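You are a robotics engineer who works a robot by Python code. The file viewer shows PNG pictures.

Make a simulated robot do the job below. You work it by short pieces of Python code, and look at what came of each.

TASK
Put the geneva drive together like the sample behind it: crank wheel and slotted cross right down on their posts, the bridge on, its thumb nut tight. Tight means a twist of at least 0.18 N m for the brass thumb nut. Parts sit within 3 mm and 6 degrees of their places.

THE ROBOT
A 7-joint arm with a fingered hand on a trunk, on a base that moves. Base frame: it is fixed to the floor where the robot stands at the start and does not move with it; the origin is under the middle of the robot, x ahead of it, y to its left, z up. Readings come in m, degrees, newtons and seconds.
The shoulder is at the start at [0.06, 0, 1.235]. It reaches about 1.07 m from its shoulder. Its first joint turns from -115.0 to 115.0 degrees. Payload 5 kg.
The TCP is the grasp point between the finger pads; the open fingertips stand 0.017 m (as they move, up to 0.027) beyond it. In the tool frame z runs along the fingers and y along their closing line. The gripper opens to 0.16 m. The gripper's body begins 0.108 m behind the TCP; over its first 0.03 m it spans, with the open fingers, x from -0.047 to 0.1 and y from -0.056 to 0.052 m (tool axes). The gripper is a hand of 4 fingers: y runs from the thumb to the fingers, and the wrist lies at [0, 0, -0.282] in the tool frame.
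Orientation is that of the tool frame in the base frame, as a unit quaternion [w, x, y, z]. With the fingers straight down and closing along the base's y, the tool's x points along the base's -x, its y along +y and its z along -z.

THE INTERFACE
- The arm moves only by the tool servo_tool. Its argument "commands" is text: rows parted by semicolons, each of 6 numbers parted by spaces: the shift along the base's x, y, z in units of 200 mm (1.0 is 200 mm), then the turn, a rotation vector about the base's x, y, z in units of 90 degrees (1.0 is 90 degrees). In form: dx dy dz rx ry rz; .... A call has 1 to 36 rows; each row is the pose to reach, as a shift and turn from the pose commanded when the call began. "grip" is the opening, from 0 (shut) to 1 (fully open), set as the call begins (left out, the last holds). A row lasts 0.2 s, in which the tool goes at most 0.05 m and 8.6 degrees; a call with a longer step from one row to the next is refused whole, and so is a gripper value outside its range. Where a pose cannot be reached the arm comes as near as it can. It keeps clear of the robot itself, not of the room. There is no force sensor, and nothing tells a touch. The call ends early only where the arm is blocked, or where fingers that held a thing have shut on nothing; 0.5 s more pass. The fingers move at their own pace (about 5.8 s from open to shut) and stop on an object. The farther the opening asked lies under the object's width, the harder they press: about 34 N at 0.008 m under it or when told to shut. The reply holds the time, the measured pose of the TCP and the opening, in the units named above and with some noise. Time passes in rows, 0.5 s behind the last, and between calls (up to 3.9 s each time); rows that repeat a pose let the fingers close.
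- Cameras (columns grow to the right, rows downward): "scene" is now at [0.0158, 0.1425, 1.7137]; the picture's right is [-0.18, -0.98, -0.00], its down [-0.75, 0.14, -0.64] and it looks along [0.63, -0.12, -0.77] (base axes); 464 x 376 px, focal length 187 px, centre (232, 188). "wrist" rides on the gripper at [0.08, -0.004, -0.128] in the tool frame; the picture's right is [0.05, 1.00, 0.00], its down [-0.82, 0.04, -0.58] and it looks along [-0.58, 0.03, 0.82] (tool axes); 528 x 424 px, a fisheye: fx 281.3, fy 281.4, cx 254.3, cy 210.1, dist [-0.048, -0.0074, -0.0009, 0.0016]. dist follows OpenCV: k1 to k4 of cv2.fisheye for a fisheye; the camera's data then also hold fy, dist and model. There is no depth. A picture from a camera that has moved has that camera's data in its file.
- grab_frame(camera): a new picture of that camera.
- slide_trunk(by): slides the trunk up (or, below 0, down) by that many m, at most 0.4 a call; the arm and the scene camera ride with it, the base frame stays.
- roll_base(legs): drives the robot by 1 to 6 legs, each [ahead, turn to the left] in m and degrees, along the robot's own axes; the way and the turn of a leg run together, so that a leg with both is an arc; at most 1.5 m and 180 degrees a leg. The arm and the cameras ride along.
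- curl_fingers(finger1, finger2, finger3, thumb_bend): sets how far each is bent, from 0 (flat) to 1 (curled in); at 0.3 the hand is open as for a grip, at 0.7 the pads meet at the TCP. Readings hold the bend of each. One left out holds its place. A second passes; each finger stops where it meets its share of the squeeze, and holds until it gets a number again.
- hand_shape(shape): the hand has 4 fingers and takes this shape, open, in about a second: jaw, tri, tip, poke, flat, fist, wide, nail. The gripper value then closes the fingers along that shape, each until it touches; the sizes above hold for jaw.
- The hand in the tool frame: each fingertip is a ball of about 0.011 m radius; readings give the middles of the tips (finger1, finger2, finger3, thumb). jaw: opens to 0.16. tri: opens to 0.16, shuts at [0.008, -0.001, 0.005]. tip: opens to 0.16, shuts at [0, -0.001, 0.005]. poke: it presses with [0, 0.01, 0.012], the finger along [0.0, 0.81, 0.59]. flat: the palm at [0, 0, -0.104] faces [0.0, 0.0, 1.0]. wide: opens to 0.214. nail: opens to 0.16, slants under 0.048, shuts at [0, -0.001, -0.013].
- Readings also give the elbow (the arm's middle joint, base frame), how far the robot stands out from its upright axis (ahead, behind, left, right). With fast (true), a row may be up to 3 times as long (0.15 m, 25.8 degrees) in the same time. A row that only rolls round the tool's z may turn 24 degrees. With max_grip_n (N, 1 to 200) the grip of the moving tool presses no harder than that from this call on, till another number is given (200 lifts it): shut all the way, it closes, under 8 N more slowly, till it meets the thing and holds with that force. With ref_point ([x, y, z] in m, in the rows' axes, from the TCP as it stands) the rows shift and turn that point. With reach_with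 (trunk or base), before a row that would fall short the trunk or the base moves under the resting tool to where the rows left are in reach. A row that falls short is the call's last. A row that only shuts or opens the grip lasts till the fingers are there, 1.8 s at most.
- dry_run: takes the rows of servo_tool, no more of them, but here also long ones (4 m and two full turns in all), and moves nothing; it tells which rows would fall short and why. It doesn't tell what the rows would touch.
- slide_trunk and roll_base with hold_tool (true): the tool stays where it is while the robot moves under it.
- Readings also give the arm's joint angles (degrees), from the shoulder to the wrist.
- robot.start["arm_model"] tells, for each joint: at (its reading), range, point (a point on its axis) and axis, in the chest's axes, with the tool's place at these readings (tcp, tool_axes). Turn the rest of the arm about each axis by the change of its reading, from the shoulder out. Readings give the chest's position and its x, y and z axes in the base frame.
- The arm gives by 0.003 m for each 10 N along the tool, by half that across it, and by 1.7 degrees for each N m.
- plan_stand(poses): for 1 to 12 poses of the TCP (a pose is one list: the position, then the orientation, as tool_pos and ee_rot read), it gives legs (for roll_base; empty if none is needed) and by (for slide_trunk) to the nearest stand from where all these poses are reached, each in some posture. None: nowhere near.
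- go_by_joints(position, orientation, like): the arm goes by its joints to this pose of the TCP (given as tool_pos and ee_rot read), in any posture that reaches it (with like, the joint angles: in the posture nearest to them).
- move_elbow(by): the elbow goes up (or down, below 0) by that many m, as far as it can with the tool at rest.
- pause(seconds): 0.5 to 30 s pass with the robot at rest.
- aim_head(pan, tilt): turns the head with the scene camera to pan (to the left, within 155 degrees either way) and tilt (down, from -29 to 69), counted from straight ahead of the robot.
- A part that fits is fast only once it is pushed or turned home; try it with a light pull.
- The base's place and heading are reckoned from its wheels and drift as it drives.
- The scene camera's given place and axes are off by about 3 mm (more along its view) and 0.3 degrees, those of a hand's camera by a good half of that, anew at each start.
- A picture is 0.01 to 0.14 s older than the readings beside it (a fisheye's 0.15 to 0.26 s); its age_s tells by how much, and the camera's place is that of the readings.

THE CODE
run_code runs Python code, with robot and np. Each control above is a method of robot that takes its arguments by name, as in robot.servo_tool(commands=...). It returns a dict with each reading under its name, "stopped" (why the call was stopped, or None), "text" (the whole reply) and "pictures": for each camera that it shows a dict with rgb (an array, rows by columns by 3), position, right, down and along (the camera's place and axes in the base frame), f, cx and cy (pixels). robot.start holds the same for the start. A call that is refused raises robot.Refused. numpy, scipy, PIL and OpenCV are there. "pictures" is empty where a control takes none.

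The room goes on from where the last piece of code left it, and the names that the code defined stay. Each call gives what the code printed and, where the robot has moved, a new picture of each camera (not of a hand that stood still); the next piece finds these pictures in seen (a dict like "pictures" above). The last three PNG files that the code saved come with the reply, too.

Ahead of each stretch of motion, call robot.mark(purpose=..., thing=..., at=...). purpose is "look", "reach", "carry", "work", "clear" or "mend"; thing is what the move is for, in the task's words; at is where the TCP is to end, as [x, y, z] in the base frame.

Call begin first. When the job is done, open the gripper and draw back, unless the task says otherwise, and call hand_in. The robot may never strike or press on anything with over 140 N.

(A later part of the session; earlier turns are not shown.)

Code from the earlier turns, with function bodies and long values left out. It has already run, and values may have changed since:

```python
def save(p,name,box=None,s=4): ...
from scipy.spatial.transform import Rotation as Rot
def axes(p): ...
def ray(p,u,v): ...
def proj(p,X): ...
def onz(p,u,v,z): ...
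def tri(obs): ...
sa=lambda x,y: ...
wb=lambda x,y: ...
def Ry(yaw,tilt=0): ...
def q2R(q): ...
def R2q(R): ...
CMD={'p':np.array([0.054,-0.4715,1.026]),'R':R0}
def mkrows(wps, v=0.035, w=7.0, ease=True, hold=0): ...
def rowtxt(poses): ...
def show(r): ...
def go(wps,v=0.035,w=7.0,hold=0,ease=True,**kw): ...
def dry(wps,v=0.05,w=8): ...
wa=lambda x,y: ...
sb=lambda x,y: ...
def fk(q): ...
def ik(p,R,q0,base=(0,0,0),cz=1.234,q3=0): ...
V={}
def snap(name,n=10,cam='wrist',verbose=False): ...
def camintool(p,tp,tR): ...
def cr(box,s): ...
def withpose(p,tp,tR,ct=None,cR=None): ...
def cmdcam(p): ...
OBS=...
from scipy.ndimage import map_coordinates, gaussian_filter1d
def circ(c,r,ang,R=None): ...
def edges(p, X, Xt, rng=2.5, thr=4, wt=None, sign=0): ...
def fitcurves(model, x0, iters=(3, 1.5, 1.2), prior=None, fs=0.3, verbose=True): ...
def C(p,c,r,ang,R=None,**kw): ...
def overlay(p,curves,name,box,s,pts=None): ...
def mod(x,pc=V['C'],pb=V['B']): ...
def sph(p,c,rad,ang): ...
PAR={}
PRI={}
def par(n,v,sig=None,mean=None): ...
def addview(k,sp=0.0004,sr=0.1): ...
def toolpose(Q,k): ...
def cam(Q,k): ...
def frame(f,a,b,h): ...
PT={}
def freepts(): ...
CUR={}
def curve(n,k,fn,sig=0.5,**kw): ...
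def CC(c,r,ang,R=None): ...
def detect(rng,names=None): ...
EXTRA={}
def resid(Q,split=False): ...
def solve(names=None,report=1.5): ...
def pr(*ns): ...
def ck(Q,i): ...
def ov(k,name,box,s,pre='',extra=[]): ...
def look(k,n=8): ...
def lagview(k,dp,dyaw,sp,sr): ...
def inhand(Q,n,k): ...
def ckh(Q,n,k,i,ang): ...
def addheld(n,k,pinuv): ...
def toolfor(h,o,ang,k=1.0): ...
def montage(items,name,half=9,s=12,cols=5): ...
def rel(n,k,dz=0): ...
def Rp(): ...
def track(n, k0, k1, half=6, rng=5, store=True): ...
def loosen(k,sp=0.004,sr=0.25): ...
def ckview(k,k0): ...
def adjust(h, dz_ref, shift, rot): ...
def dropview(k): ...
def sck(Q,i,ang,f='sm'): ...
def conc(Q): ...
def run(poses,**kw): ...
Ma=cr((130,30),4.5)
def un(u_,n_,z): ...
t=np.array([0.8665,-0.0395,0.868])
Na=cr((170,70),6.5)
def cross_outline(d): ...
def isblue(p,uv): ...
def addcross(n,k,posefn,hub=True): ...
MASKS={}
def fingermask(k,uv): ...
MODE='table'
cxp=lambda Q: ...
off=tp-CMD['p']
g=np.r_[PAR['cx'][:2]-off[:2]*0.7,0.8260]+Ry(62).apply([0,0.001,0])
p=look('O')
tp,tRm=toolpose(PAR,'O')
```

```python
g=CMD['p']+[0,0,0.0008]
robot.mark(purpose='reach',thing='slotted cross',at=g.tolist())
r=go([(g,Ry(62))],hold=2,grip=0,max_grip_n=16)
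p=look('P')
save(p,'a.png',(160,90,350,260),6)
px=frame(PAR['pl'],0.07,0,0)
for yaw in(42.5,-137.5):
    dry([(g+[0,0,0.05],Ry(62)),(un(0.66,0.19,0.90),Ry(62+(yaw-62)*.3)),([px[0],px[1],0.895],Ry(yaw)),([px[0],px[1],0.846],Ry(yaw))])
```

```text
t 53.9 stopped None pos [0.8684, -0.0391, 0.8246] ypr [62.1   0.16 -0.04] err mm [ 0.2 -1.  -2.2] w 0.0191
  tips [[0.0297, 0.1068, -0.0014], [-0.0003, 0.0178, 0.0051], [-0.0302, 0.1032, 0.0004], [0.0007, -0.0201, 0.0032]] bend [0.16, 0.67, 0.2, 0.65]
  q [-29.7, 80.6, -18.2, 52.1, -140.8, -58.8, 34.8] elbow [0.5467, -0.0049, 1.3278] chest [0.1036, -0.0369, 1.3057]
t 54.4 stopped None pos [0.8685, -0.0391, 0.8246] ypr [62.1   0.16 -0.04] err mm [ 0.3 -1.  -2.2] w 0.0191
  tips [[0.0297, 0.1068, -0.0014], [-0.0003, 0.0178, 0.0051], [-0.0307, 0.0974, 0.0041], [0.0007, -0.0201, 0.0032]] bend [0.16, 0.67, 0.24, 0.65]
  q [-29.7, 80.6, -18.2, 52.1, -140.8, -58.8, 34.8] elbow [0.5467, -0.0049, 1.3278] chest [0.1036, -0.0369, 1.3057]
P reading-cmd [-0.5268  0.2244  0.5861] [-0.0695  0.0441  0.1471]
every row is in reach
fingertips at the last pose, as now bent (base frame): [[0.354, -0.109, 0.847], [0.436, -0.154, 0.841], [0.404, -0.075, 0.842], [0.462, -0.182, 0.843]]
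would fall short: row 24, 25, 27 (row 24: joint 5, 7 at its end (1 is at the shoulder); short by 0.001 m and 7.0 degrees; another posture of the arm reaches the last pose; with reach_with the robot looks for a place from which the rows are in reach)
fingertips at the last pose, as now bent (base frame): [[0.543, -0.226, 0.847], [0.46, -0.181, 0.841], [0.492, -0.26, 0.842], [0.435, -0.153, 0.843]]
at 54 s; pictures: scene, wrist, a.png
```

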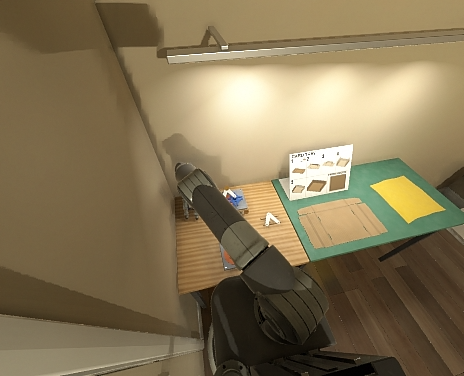

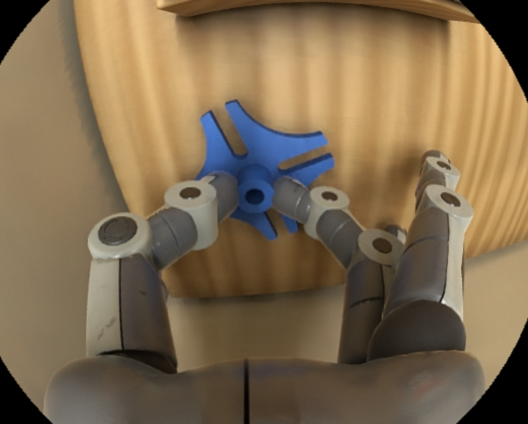

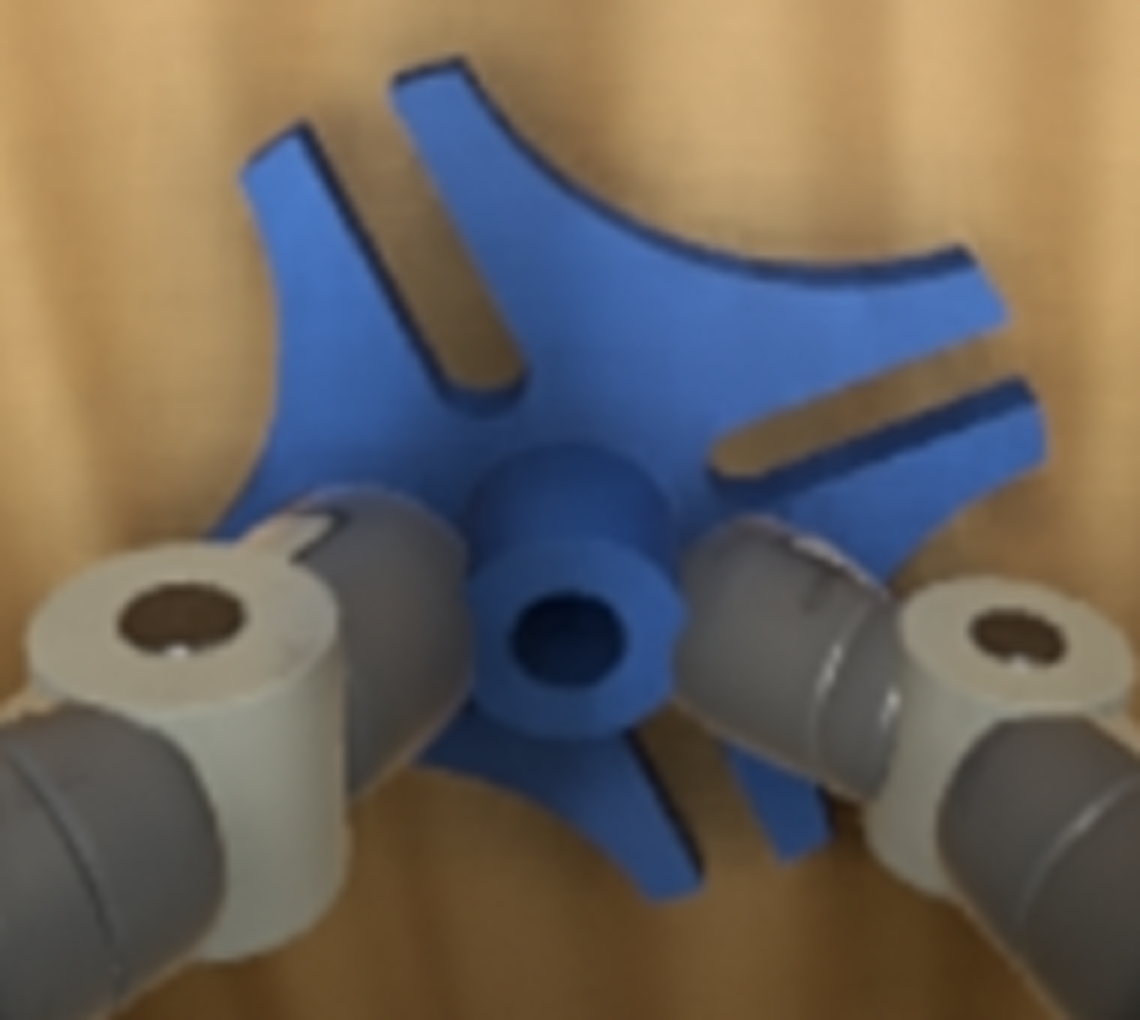

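```python
MASKS['P']=[(0,168,240,424),(270,174,528,424)]
par('hP',[0,0.0008,0.0214,0,0,np.radians(0.3-62+90)]); addcross('hP','P',lambda Q:inhand(Q,'hP','P'))
detect(3,['hPP']); solve(['hP'],0); detect(1.5,['hPP']); solve(['hP']); pr('hP')
pl=PAR['pl']
tp,tR=toolfor(PAR['hP'],frame(pl,PAR['D'][0],0,0.071),pl[3]+np.pi,0)
t=tp-tR.apply([0.05,0,0]); g=CMD['p'].copy(); print(t)
robot.mark(purpose='carry',thing='slotted cross',at=t.tolist())
r=go([(g+[0,0,0.015],Ry(62)),(g+[-0.015,0.004,0.05],Ry(62)),(un(0.76,0.215,0.90),Ry(59)),(un(0.66,0.18,0.905),Ry(54)),(t,tR)],v=0.028)
p=look('Q'); loosen('Q',0.0012,0.15)
save(p,'a.png',(110,20,400,290),4.4)
```

```text
cost 146.3 1249 {'postC:B': 1.8, 'cornBL:L': 1.7, 'cornFL:L': 1.9, 'scornFL:D': 1.9}
hP [  0.09   0.77  21.7   -7.61   6.28 483.77] +- [0.29 0.12 0.51 6.81 8.66 4.55]
[ 0.484  -0.1325  0.9005]
t 58.4 stopped None pos [0.4855, -0.1323, 0.8982] ypr [45.18 -0.04  0.11] err mm [ 1.5  0.2 -2.3] w 0.019
  tips [[0.0297, 0.1068, -0.0014], [-0.0003, 0.0178, 0.0051], [-0.0307, 0.0974, 0.0041], [0.0007, -0.0201, 0.0032]] bend [0.16, 0.67, 0.24, 0.65]
  q [-9.4, 40.9, -2.5, 137.4, -135.9, -2.9, -10.2] elbow [0.4369, -0.1132, 1.573] chest [0.1034, -0.0385, 1.3041]
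t 58.9 stopped None pos [0.4857, -0.1321, 0.898] ypr [45.18  0.06  0.15] err mm [ 1.7  0.4 -2.5] w 0.019
  tips [[0.0297, 0.1068, -0.0014], [-0.0003, 0.0178, 0.0051], [-0.0307, 0.0974, 0.0041], [0.0007, -0.0201, 0.0032]] bend [0.16, 0.67, 0.24, 0.65]
  q [-9.7, 40.9, -2.8, 137.3, -135.8, -3.2, -10.0] elbow [0.4375, -0.105, 1.5756] chest [0.1035, -0.0382, 1.3041]
Q reading-cmd [ 1.4591 -1.1372 -1.4685] [0.0599 0.2201 0.0528]
at 59 s; pictures: scene, wrist, a.png
```

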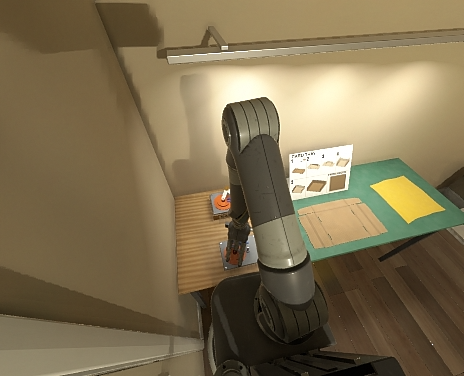

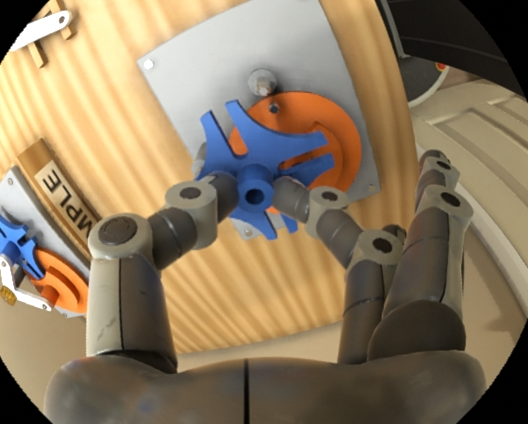

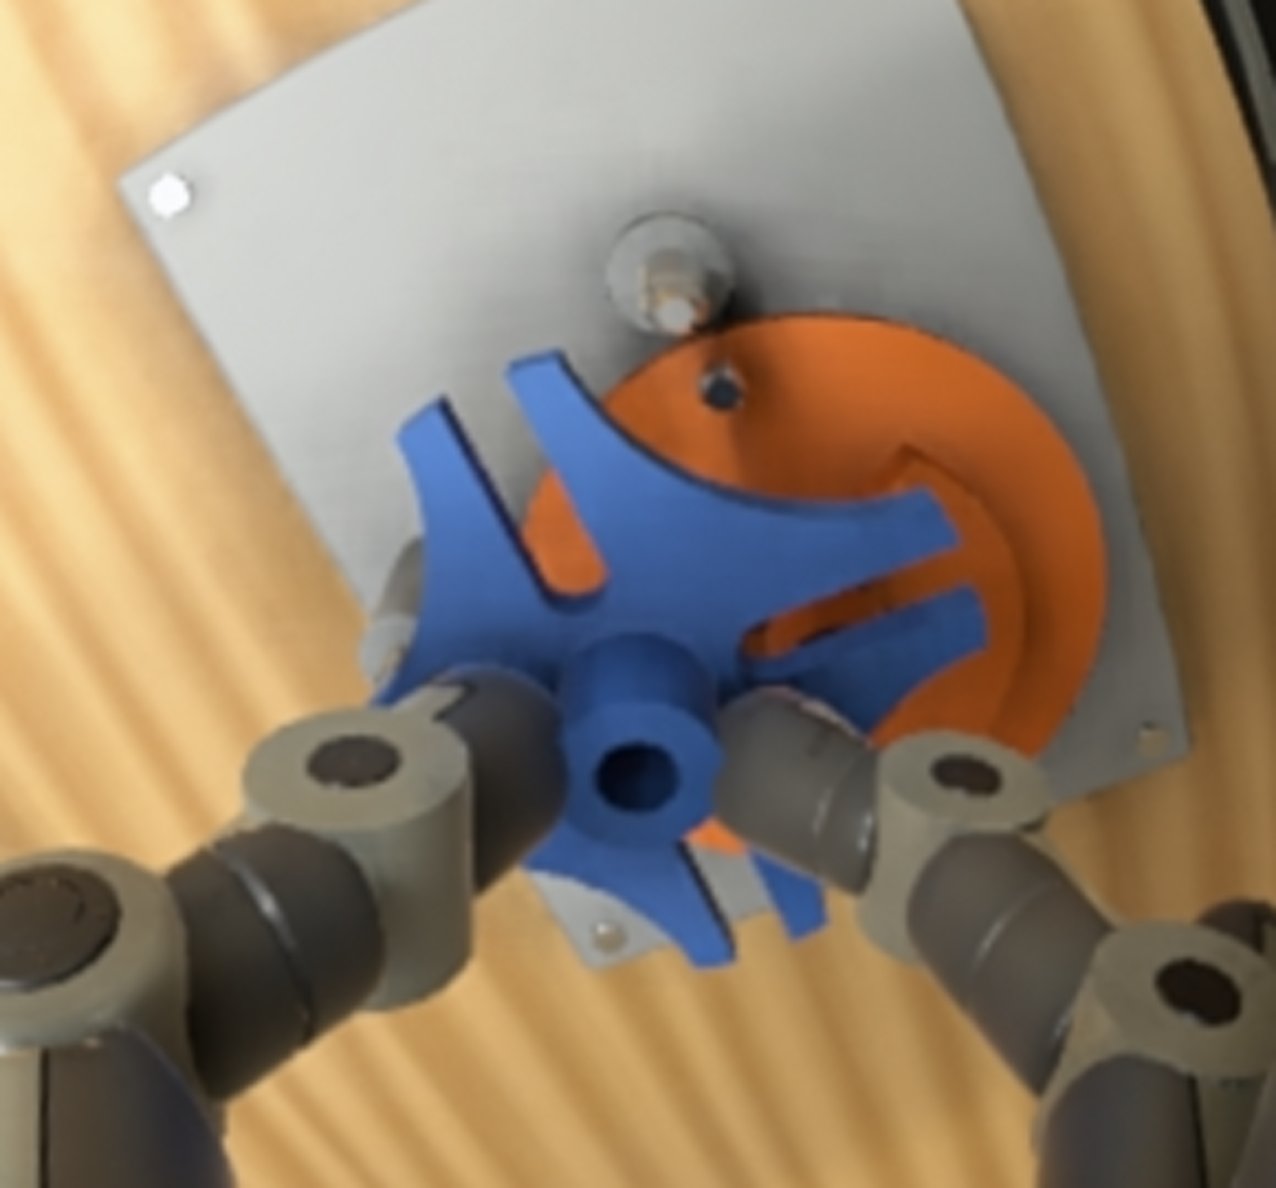

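```python
Qa=cr((110,20),4.4)
for n_,uv in dict(scrBR=(170,196),scrBL=(607,940),scrFL=(1154,742),cornBR=(117,183),cornBL=(596,971),cornFL=(1192,757),postX=(676,314),collX=(669,276),pinM=(722,391)).items(): OBS[n_]['Q']=Qa(*uv)
curve('pck0Q','Q',lambda Q:sck(Q,0,np.arange(215,305,6),'pl'))
par('rcol',0.010); curve('colQ','Q',lambda Q:CC(frame(Q['pl'],Q['D'][0],0,Q['hcX'][0]),Q['rcol'][0],np.r_[np.arange(100,180,15),np.arange(-50,30,15)]),thr=2)
MASKS['Q']=MASKS['P']; MODE='any'
par('hQ',PAR['hP']); addcross('hQ','Q',lambda Q:inhand(Q,'hQ','Q'))
CUR['hQQ0']['kw']=dict(wt=[-1,0,1],sign=1,thr=3)
def lev(Q):
    o,R=inhand(Q,'hP','P'); return np.r_[R.apply([0,0,1])[:2]/0.008]
EXTRA['levP']=lev
solve(['vQ'],0); detect(2,['hQQ','pck0Q','colQ']); solve()
pr('mt','mr','pl','D','vQ','hP','hQ','pinM','hpost','cxd'); rel('hQ','Q')
ov('Q','a.png',(180,50,380,250),6)
save(np.clip(128+2*(V['Q']['rgb']-V['P']['rgb']),0,255),'b.png',(180,90,350,250),5)
```

```text
cost 180.0 1358 {'postC:B': 1.9, 'scrBL:Q': 1.5, 'cornBL:L': 1.8, 'cornBR:L': 1.6, 'scrFR:A': 1.5, 'cornFL:L': 2.0, 'scornFL:D': 1.8, 'colQ': 1.5}
mt [3.48 0.33 0.05] +- [0.53 0.54 2.  ]
mr [ 0.15 -0.25 -1.43] +- [1.26 1.33 2.53]
pl [  468.59  -100.36   807.98 -1873.26] +- [0.55 0.51 2.18 2.63]
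D [69.98] +- [0.26]
vQ [ 1.34 -0.47 -0.8  -1.38  0.96  0.06] +- [0.81 0.73 0.5  2.14 2.23 1.68]
hP [  0.31   0.66  21.52  -3.87   1.57 484.81] +- [0.71 0.5  2.23 5.29 6.3  4.43]
hQ [  0.94   0.74  20.97  -4.77  14.65 477.1 ] +- [0.77 0.51 2.28 7.52 9.14 5.7 ]
pinM [-6.38] +- [3.56]
hpost [47.6] +- [0.34]
cxd [ 4.5  20.16 38.01 18.88 11.05  5.23  7.   70.28] +- [0.05 0.17 0.37 0.18 0.1  0.06 3.   0.43]
hQ Q in plate frame mm [26.99 25.43 70.04] rot [ -1.52   0.12 179.72]
at 59 s; pictures: a.png, b.png
```

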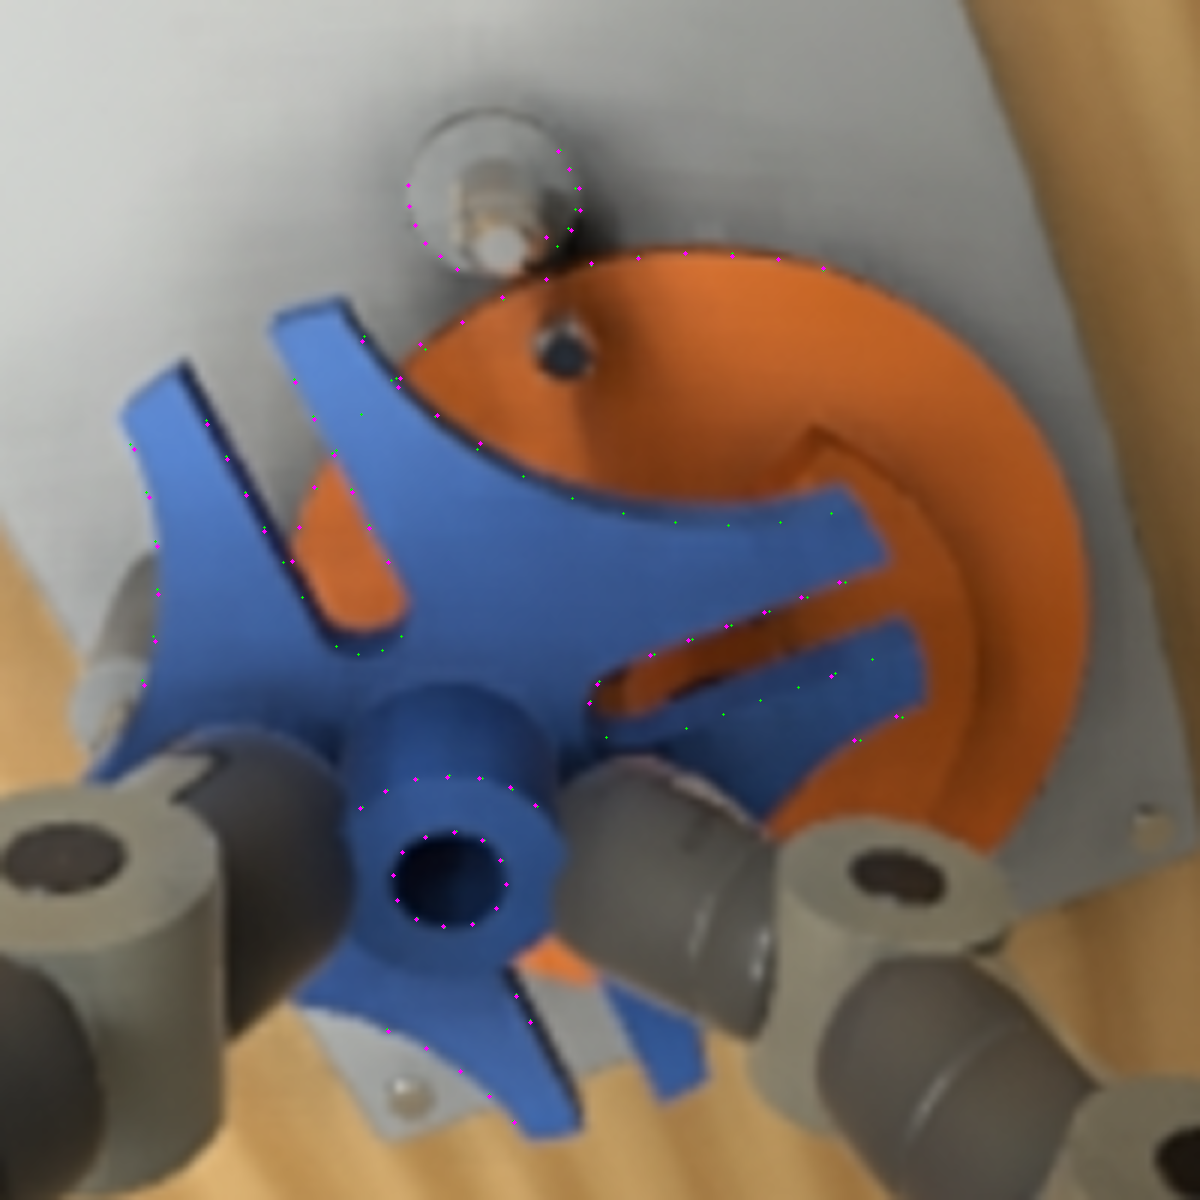

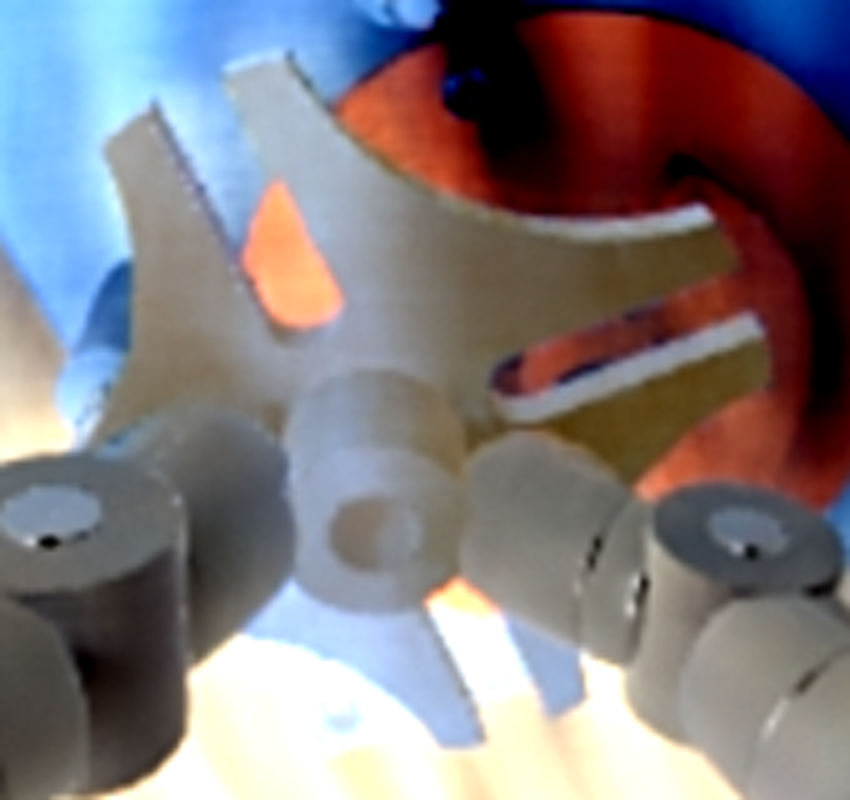

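```python
for n_ in [n_ for n_ in CUR if n_.startswith('hQQ')]: del CUR[n_]
PAR.pop('hQ'); CUR['colQ']['fn']=lambda Q:CC(frame(Q['pl'],Q['D'][0],0,Q['hcX'][0]),Q['rcol'][0],np.arange(90,180,15)); PRI['rcol']=(np.array([0.010]),np.array(0.0005))
CUR['pck0Q']['fn']=lambda Q:sck(Q,0,np.arange(215,290,6),'pl'); CUR['pck0Q']['kw']={}
detect(3,['colQ','pck0Q']); solve(); pr('mt','pl','vQ','hP','pinM','hck')
ov('Q','b.png',(180,50,380,250),5)
ANGX=np.pi+np.radians(0.5)
tp,tR=toolfor(PAR['hP'],frame(PAR['pl'],PAR['D'][0],0,0.0476+0.007+0.003),PAR['pl'][3]+ANGX,0.5)
robot.mark(purpose='carry',thing='slotted cross',at=tp.tolist())
mid=tp+[0,0,0.013]
r=run([(CMD['p']+(mid-CMD['p'])*f,tR) for f in(0.2,0.55,0.85)]+[(tp+[0,0,dz],tR) for dz in(0.010,0.005,0.002,0)])
p=look('R'); loosen('R',0.002,0.2)
save(p,'a.png',(130,30,420,300),4.4)
```

```text
cost 173.2 1293 {'postC:B': 1.9, 'cornBL:L': 1.8, 'cornBL:Q': 1.6, 'cornBR:L': 1.5, 'scrFR:A': 1.6, 'cornFL:L': 2.0, 'scornFL:D': 1.8, 'pck0Q': 1.9}
mt [3.47 0.32 0.05] +- [0.53 0.54 2.  ]
pl [  468.59  -100.39   808.01 -1873.13] +- [0.55 0.51 2.18 2.64]
vQ [ 1.3  -0.45 -0.79 -1.48  1.1   0.12] +- [0.81 0.73 0.51 2.16 2.27 1.7 ]
hP [  0.23   0.66  21.6   -3.87   2.58 484.94] +- [0.72 0.5  2.23 5.31 6.4  4.45]
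pinM [-7.08] +- [3.74]
hck [9.47] +- [0.25]
t 60.6 stopped None pos [0.4478, -0.167, 0.8878] ypr [45.18  0.06  0.15] err mm [-0.6  0.5  0.6] w 0.019
  tips [[0.0297, 0.1068, -0.0014], [-0.0003, 0.0178, 0.0051], [-0.0307, 0.0974, 0.0041], [0.0007, -0.0201, 0.0032]] bend [0.16, 0.67, 0.24, 0.65]
  q [4.5, 42.6, 3.4, 140.4, -141.3, 4.2, -17.7] elbow [0.4274, -0.1754, 1.5625] chest [0.1035, -0.0384, 1.3041]
t 61.1 stopped None pos [0.4478, -0.167, 0.888] ypr [45.18  0.06  0.15] err mm [-0.6  0.5  0.8] w 0.019
  tips [[0.0297, 0.1068, -0.0014], [-0.0003, 0.0178, 0.0051], [-0.0307, 0.0974, 0.0041], [0.0007, -0.0201, 0.0032]] bend [0.16, 0.67, 0.24, 0.65]
  q [4.6, 42.6, 3.5, 140.4, -141.4, 4.2, -17.7] elbow [0.4249, -0.1765, 1.5615] chest [0.1034, -0.0383, 1.3041]
R reading-cmd [-0.0337 -0.3553  0.6946] [-0.0602  0.116  -0.3312]
at 61 s; pictures: scene, wrist, b.png, a.png
```

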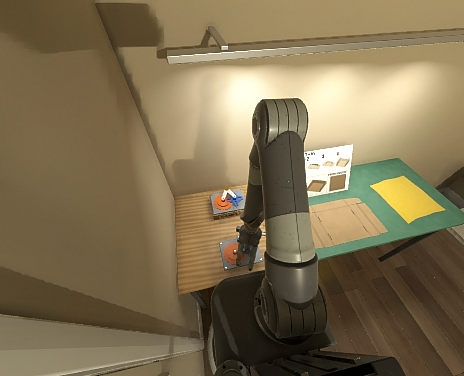

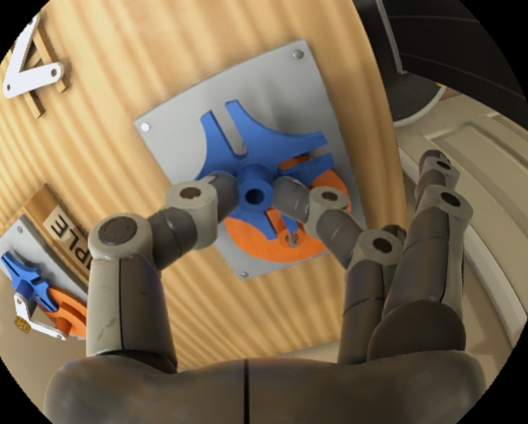

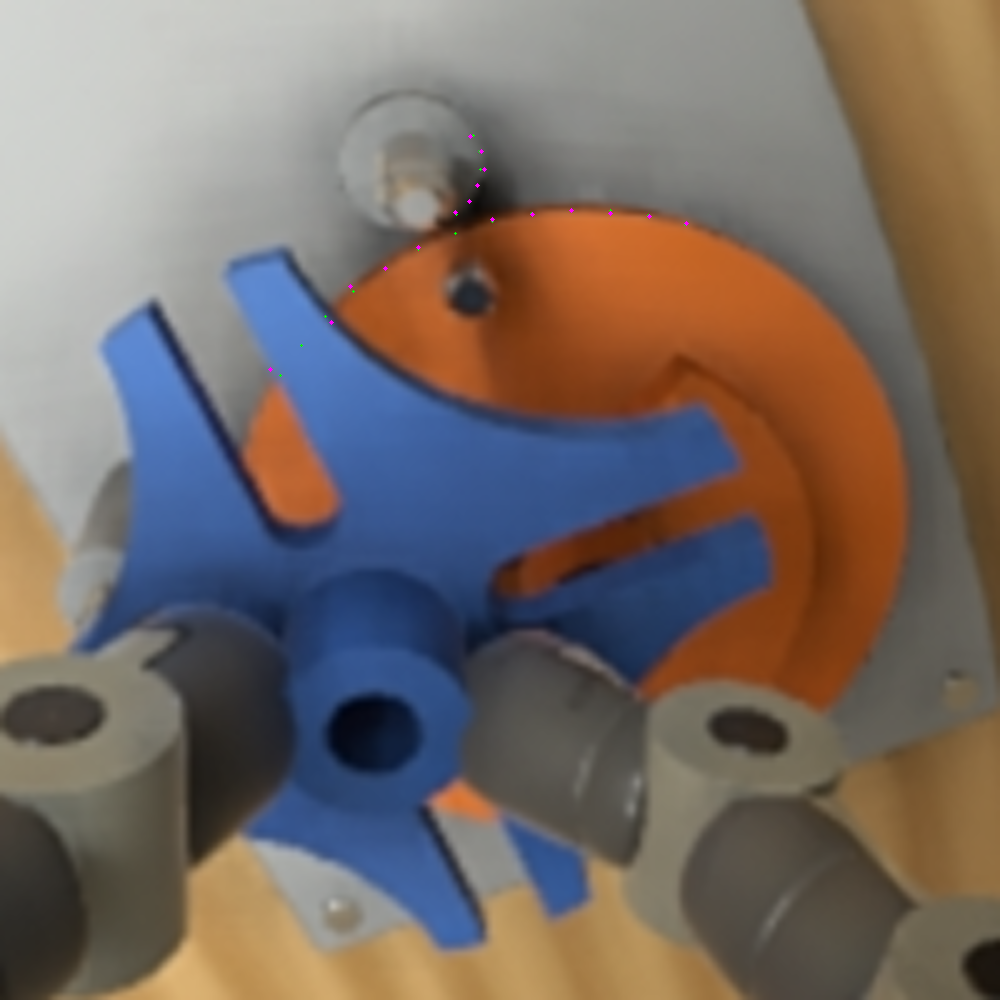

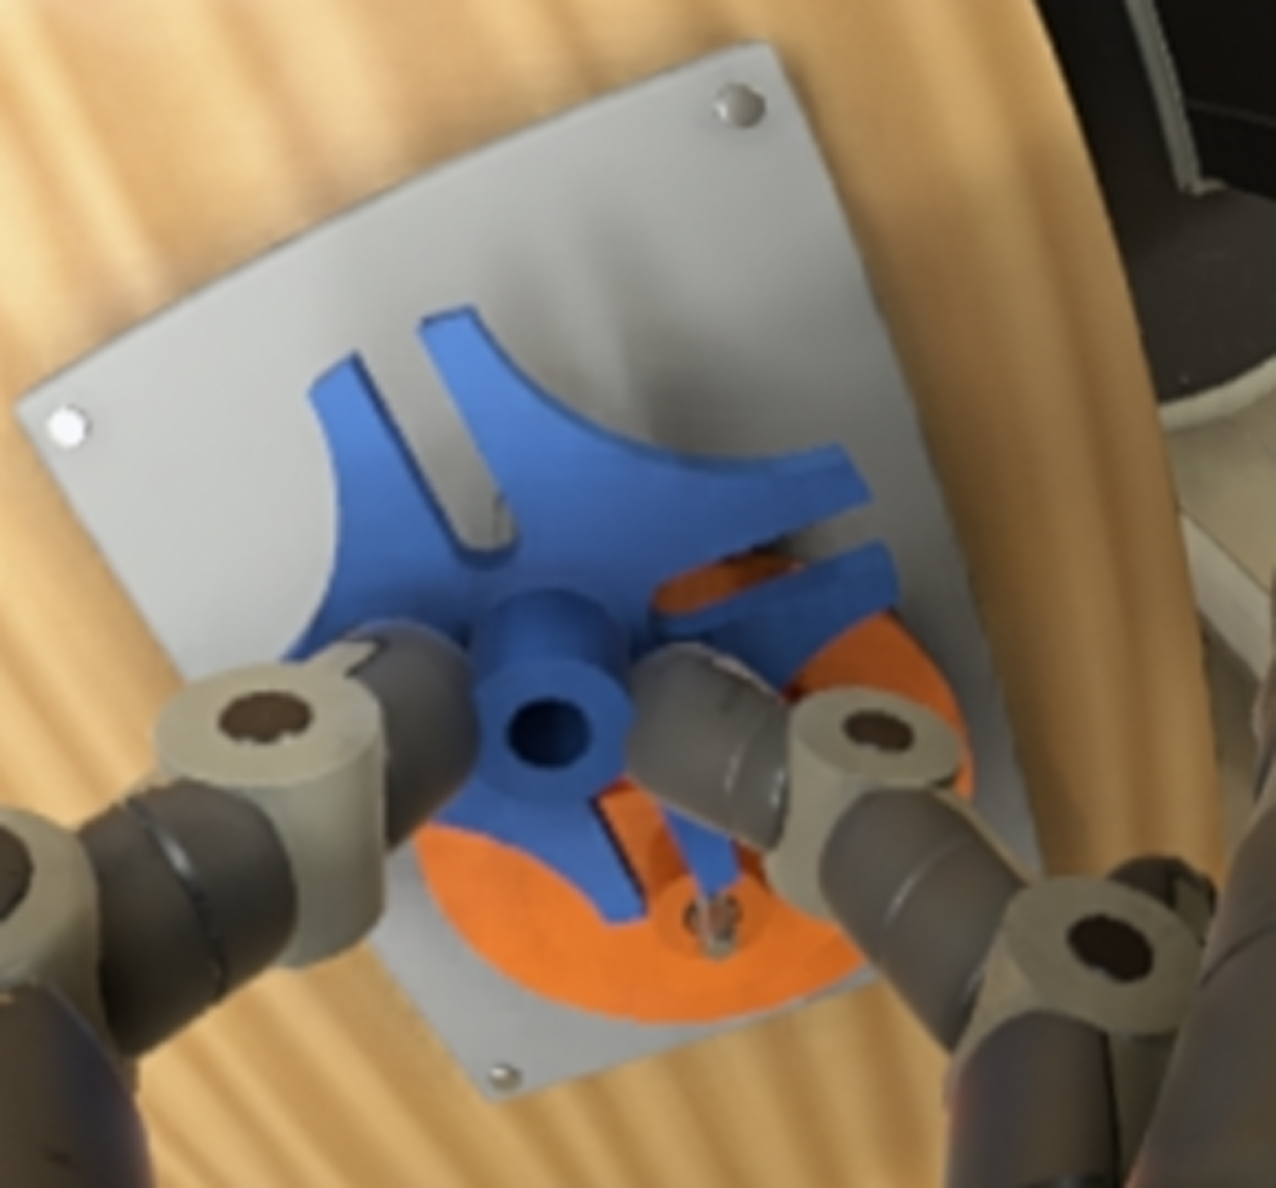

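```python
Ra=cr((130,30),4.4)
for n_,uv in dict(scrBR=(67,427),scrFR=(738,106),scrBL=(503,1080),cornBR=(13,404),cornFR=(768,36),cornBL=(492,1105),postC=(717,946)).items(): OBS[n_]['R']=Ra(*uv)
CUR['pck0Q']['fn']=lambda Q:sck(Q,0,np.arange(105,195,6),'pl')
del CUR['colQ']
curve('pck0R','R',lambda Q:sck(Q,0,np.r_[np.arange(-10,90,6),np.arange(140,170,6)],'pl'))
CUR['pck0Q']['E']=None
solve(['vR'],0); detect(2,['pck0Q','pck0R']); solve(); pr('mt','pl','vR','hP','pinM','hck','D')
def relx(k,h='hP'):
    o,R=inhand(PAR,h,k); a=Rp().inv().apply(o+R.apply([0,0,-0.007])-frame(PAR['pl'],PAR['D'][0],0,0)); b=np.degrees((Rp().inv()*R*Rot.from_euler('z',-ANGX)).as_rotvec())
    print(k,'bore bottom vs post mm',np.round(a*1000,2),'rot',np.round(b,2),'true-cmd',np.round(Rp().inv().apply(toolpose(PAR,k)[0]-V[k]['cp'])*1000,2)); return a,b
a,b=relx('R')
ov('R','a.png',(130,30,420,300),4); ov('M','c.png',(130,30,420,300),3)
montage([(n,k) for k in 'LMQR' for n in('postC','postX','stud','scrFL','scrBL','scrBR','scrFR','pinM') if k in OBS[n]],'b.png')
```

```text
cost 170.2 1333 {'postC:B': 1.9, 'scrBL:Q': 1.6, 'cornBL:L': 1.8, 'cornBR:L': 1.6, 'scrFR:A': 1.5, 'cornFL:L': 2.0, 'scornFL:D': 1.9}
mt [3.5  0.23 0.05] +- [0.51 0.51 2.  ]
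pl [  468.51  -100.38   807.91 -1873.39] +- [0.52 0.49 2.17 2.51]
vR [ 0.57 -0.41  0.6  -2.17  3.71 -2.3 ] +- [0.86 0.8  0.48 2.38 2.94 1.67]
hP [  0.29   0.59  21.63  -3.6    2.63 484.39] +- [0.7  0.48 2.23 5.3  6.4  4.38]
pinM [-6.74] +- [3.66]
hck [9.47] +- [0.23]
D [70.03] +- [0.26]
R bore bottom vs post mm [ 0.49  0.75 51.62] rot [-0.14 -0.32 -0.31] true-cmd [0.39 0.7  0.95]
at 61 s; pictures: a.png, c.png, b.png
```

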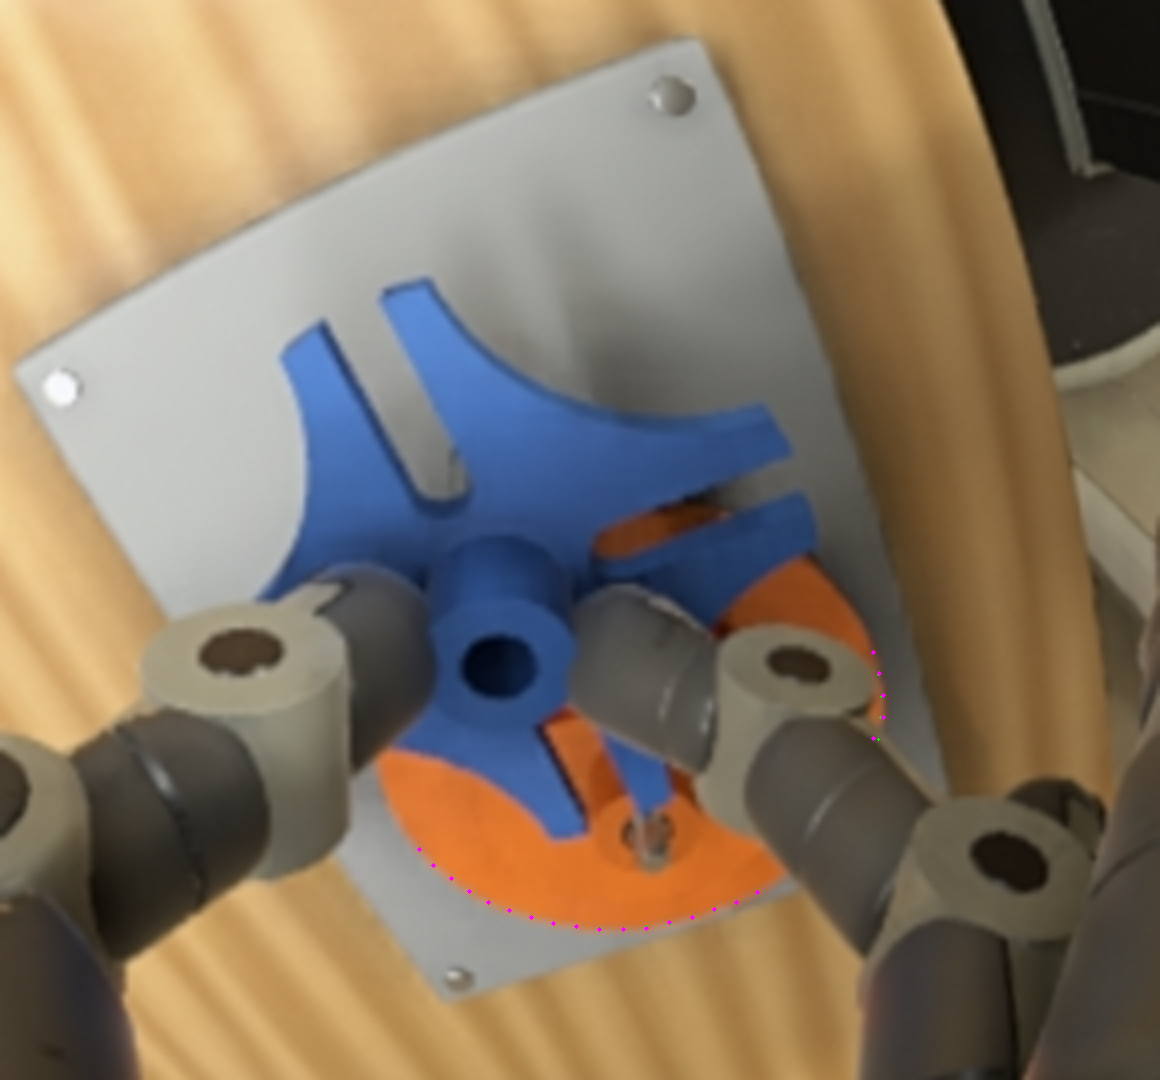

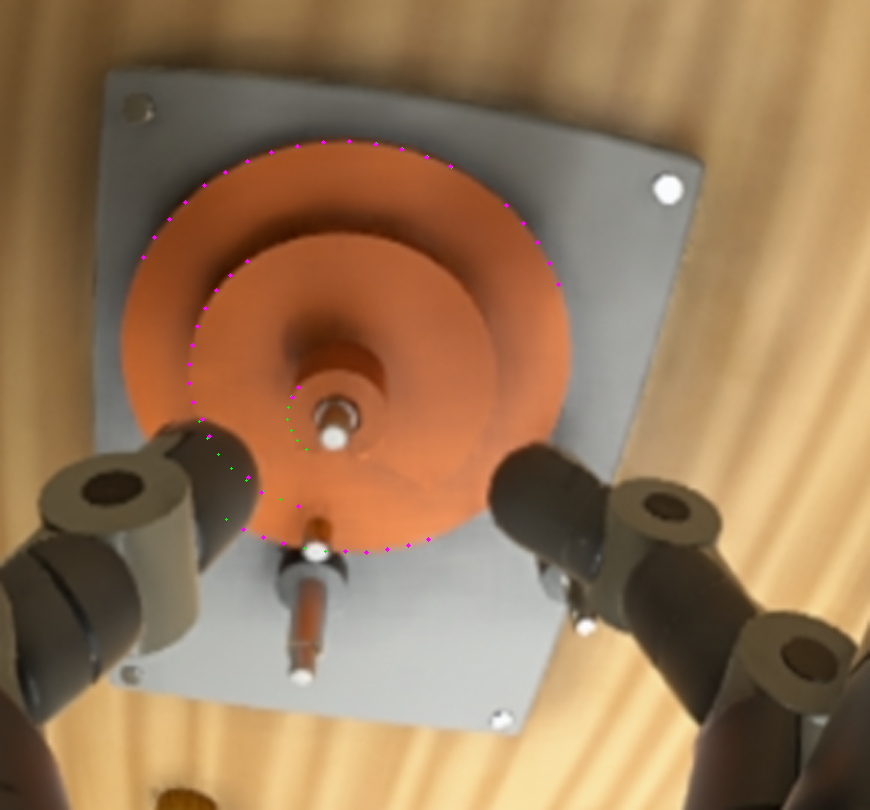

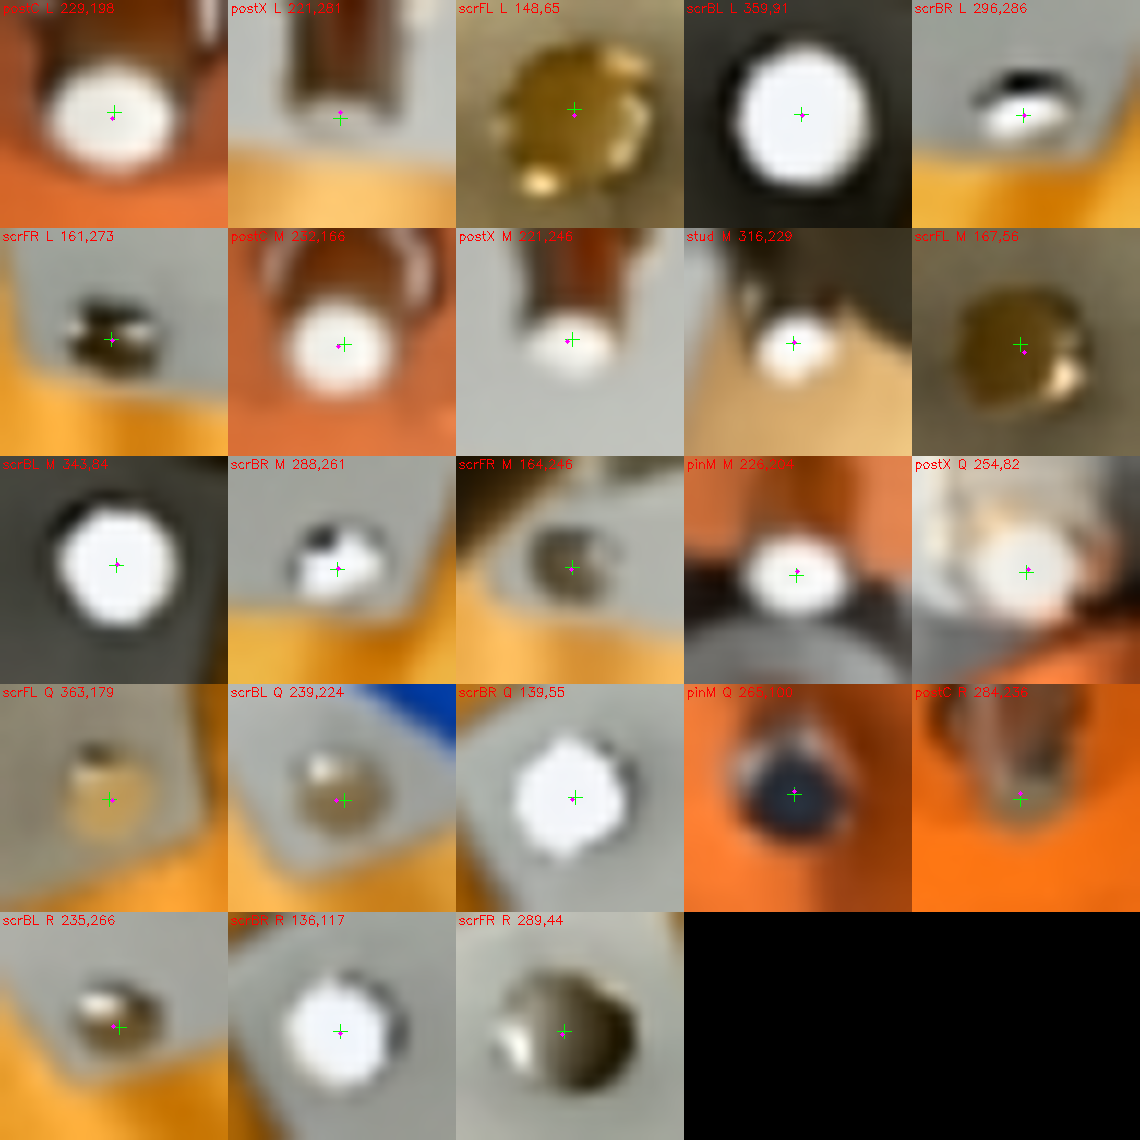

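```python
CUR['pck1M']['fn']=lambda Q:sck(Q,1,np.arange(20,150,8),'pl'); CUR['pck2M']['fn']=lambda Q:sck(Q,2,np.arange(30,130,15),'pl'); detect(1.5,['pck1M','pck2M']); solve()
a,b=relx('R')
t,tR=adjust(PAR['hP'],-0.007,[-a[0],-a[1],0],-0.6*b)
dz=a[2]-0.041
robot.mark(purpose='carry',thing='slotted cross',at=(t-[0,0,dz]).tolist())
r=go([(t-[0,0,0.003],tR),(t-[0,0,dz],tR)],v=0.003)
def xview(k,k0):
    p=look(k); loosen(k,0.003,0.2); PRI['v'+k][0][3:]=PAR['v'+k0][3:]*0.7; PAR['v'+k]=PAR['v'+k0].copy()
    for n in('scrFR','scrBL','scrBR','cornFR','cornBL','cornBR','postC'):
        if k0 in OBS[n]: track(n,k0,k,half=4 if n=='postC' else 6)
    curve('pck0'+k,k,lambda Q:sck(Q,0,np.r_[np.arange(-10,70,6)],'pl'))
    solve(['v'+k],0); detect(1.5,['pck0'+k]); solve(['v'+k],0)
    e=edges(cam(dict(PAR),k),*CC(inhand(PAR,'hP',k)[0]+inhand(PAR,'hP',k)[1].apply([0,0,PAR['cxd'][3]]),PAR['cxd'][5],np.arange(0,360,30)),2.5)
    print('bore px',e[0].mean(0),'was',CUR['hPP1']['E'][0].mean(0))
    return relx(k)
a,b=xview('S','R')
```

```text
cost 161.8 1341 {'postC:B': 2.0, 'scrBL:Q': 1.5, 'cornBL:L': 1.8, 'cornBL:Q': 1.5, 'cornBR:L': 1.6, 'cornFL:L': 2.0, 'scornFL:D': 1.9}
R bore bottom vs post mm [ 0.49  0.76 51.6 ] rot [-0.14 -0.32 -0.31] true-cmd [0.38 0.69 0.95]
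t 62.5 stopped None pos [0.4471, -0.167, 0.8766] ypr [45.64 -0.39  0.33] err mm [-0.7 -0.1 -0. ] w 0.019
  tips [[0.0297, 0.1068, -0.0014], [-0.0003, 0.0178, 0.0051], [-0.0307, 0.0974, 0.0041], [0.0007, -0.0201, 0.0032]] bend [0.16, 0.67, 0.24, 0.65]
  q [7.3, 44.7, 5.7, 140.0, -143.1, 6.5, -18.8] elbow [0.426, -0.1885, 1.5537] chest [0.1035, -0.038, 1.3041]
t 63.0 stopped None pos [0.4471, -0.1673, 0.8766] ypr [45.64 -0.39  0.33] err mm [-0.7 -0.4 -0. ] w 0.019
  tips [[0.0297, 0.1068, -0.0014], [-0.0003, 0.0178, 0.0051], [-0.0307, 0.0974, 0.0041], [0.0007, -0.0201, 0.0032]] bend [0.16, 0.67, 0.24, 0.65]
  q [7.4, 44.7, 5.7, 140.0, -143.1, 6.6, -18.8] elbow [0.426, -0.1885, 1.5537] chest [0.1034, -0.0383, 1.3041]
S reading-cmd [-0.6153 -0.7731  0.6468] [ 0.1838  0.1121 -0.0912]
  track scrFR [-0.6  0.1] 0.94
  track scrBL [-0.9 -0.4] 0.89
  track scrBR [-0.9 -0.3] 0.97
  track cornFR [-0.6  0.2] 0.99
  track cornBL [-0.9 -0.1] 0.99
  track cornBR [-0.8  0. ] 0.99
  track postC [-1.   0.6] 0.96
bore px [254.3231 196.282 ] was [254.3111 196.1927]
S bore bottom vs post mm [ 0.06 -0.89 40.91] rot [-0.08  0.1   0.15] true-cmd [ 0.55 -0.19  0.86]
at 63 s; pictures: scene, wrist
```

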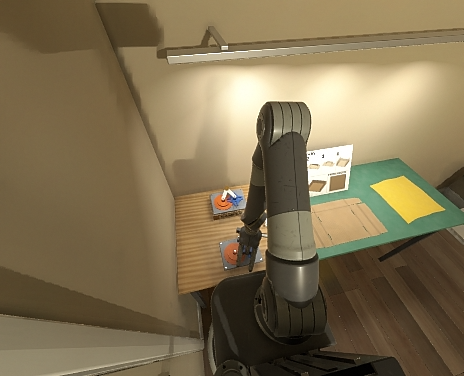

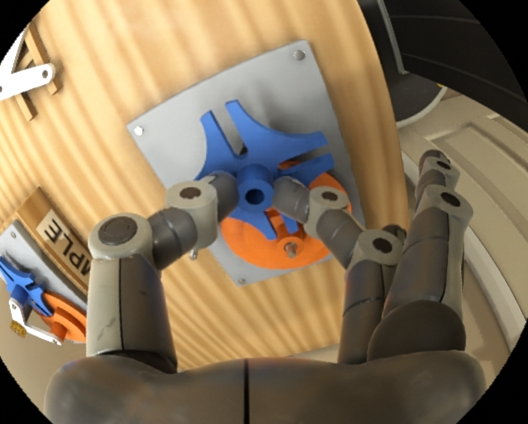

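```python
t,tR=adjust(PAR['hP'],-0.007,[-a[0],-a[1],0],[0,0,0])
robot.mark(purpose='carry',thing='slotted cross',at=(t-[0,0,0.0065]).tolist())
r=go([(t-[0,0,0.0008],tR),(t-[0,0,0.0065],tR)],v=0.0015)
a,b=xview('T','S')
```

```text
t 64.4 stopped None pos [0.449, -0.1651, 0.8699] ypr [45.79 -0.54  0.39] err mm [ 0.4  2.  -0.2] w 0.019
  tips [[0.0297, 0.1068, -0.0014], [-0.0003, 0.0178, 0.0051], [-0.0307, 0.0974, 0.0041], [0.0007, -0.0201, 0.0032]] bend [0.16, 0.67, 0.24, 0.66]
  q [7.7, 46.0, 6.1, 139.2, -143.3, 7.1, -19.1] elbow [0.4304, -0.1938, 1.5442] chest [0.1032, -0.0382, 1.3041]
t 64.9 stopped None pos [0.4489, -0.165, 0.8699] ypr [45.54 -0.39  0.33] err mm [ 0.3  2.1 -0.2] w 0.0187
  tips [[0.0297, 0.1068, -0.0014], [-0.0003, 0.0178, 0.0051], [-0.0307, 0.0974, 0.0041], [0.0007, -0.0201, 0.0032]] bend [0.16, 0.67, 0.24, 0.66]
  q [7.7, 46.0, 6.1, 139.2, -143.3, 7.2, -19.1] elbow [0.4304, -0.1938, 1.5442] chest [0.1033, -0.0382, 1.3041]
T reading-cmd [-1.3797 -0.1657 -0.2521] [0.2721 0.1046 0.0167]
  track scrFR [ 1.3 -0.9] 0.97
  track scrBL [ 1.1 -0.3] 0.93
  track scrBR [ 1.4 -0.8] 0.94
  track cornFR [ 1.4 -0.8] 0.99
  track cornBL [ 1.2 -0.6] 0.99
  track cornBR [ 1.2 -0.9] 1.0
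  track postC [ 1.2 -0.6] 0.87
bore px [254.5022 196.3598] was [254.3111 196.1927]
T bore bottom vs post mm [-0.31  0.64 34.19] rot [0.03 0.12 0.14] true-cmd [0.25 0.4  0.64]
at 65 s; pictures: scene, wrist
```

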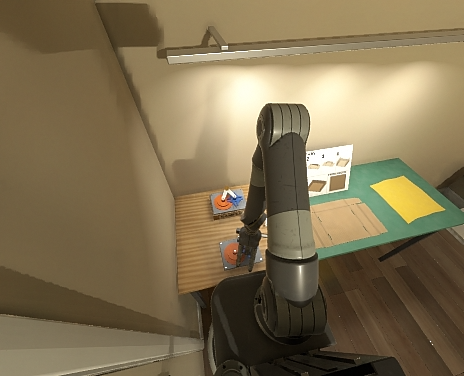

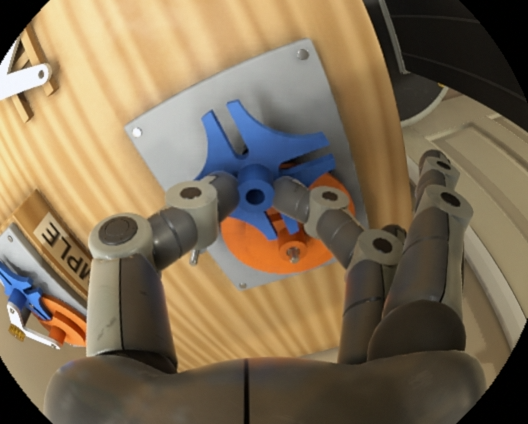

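```python
t=CMD['p']+Rp().apply([0.0001,-0.0001,-0.0228])
robot.mark(purpose='carry',thing='slotted cross',at=t.tolist())
r=go([(t,tR)],v=0.0035)
a,b=xview('U','T')
save(V['U'],'a.png',(160,90,370,310),5.5)
```

```text
t 66.7 stopped None pos [0.4481, -0.1664, 0.8484] ypr [45.64 -0.49  0.29] err mm [-0.4  0.8  1.1] w 0.0187
  tips [[0.0297, 0.1068, -0.0014], [-0.0003, 0.0178, 0.0051], [-0.0307, 0.0974, 0.0041], [0.0007, -0.0201, 0.0032]] bend [0.16, 0.67, 0.24, 0.66]
  q [10.1, 50.5, 8.1, 137.6, -145.4, 11.0, -20.2] elbow [0.4424, -0.2162, 1.524] chest [0.1034, -0.0382, 1.3041]
t 67.2 stopped None pos [0.448, -0.1665, 0.8485] ypr [45.64 -0.49  0.29] err mm [-0.5  0.7  1.2] w 0.0187
  tips [[0.0297, 0.1068, -0.0014], [-0.0003, 0.0178, 0.0051], [-0.0307, 0.0974, 0.0041], [0.0007, -0.0201, 0.0032]] bend [0.16, 0.67, 0.24, 0.66]
  q [10.2, 50.5, 8.1, 137.6, -145.5, 11.1, -20.2] elbow [0.4424, -0.2162, 1.524] chest [0.1034, -0.0381, 1.3041]
U reading-cmd [-1.3196 -0.3473  1.1505] [0.2056 0.1334 0.0174]
  track scrFR [-0.4  1.2] 0.91
  track scrBL [-0.4 -0.2] 0.77
  track scrBR [-0.8  0.5] 0.97
  track cornFR [-0.1  0.2] 0.99
  track cornBL [0.  1.3] 0.97
  track cornBR [-0.8  0.5] 0.99
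  track postC [-0.4  1. ] 0.8
bore px [254.6072 196.1572] was [254.3111 196.1927]
U bore bottom vs post mm [ 0.09  0.1  11.52] rot [0.1  0.14 0.2 ] true-cmd [ 0.56 -0.07  0.77]
at 67 s; pictures: scene, wrist, a.png
```

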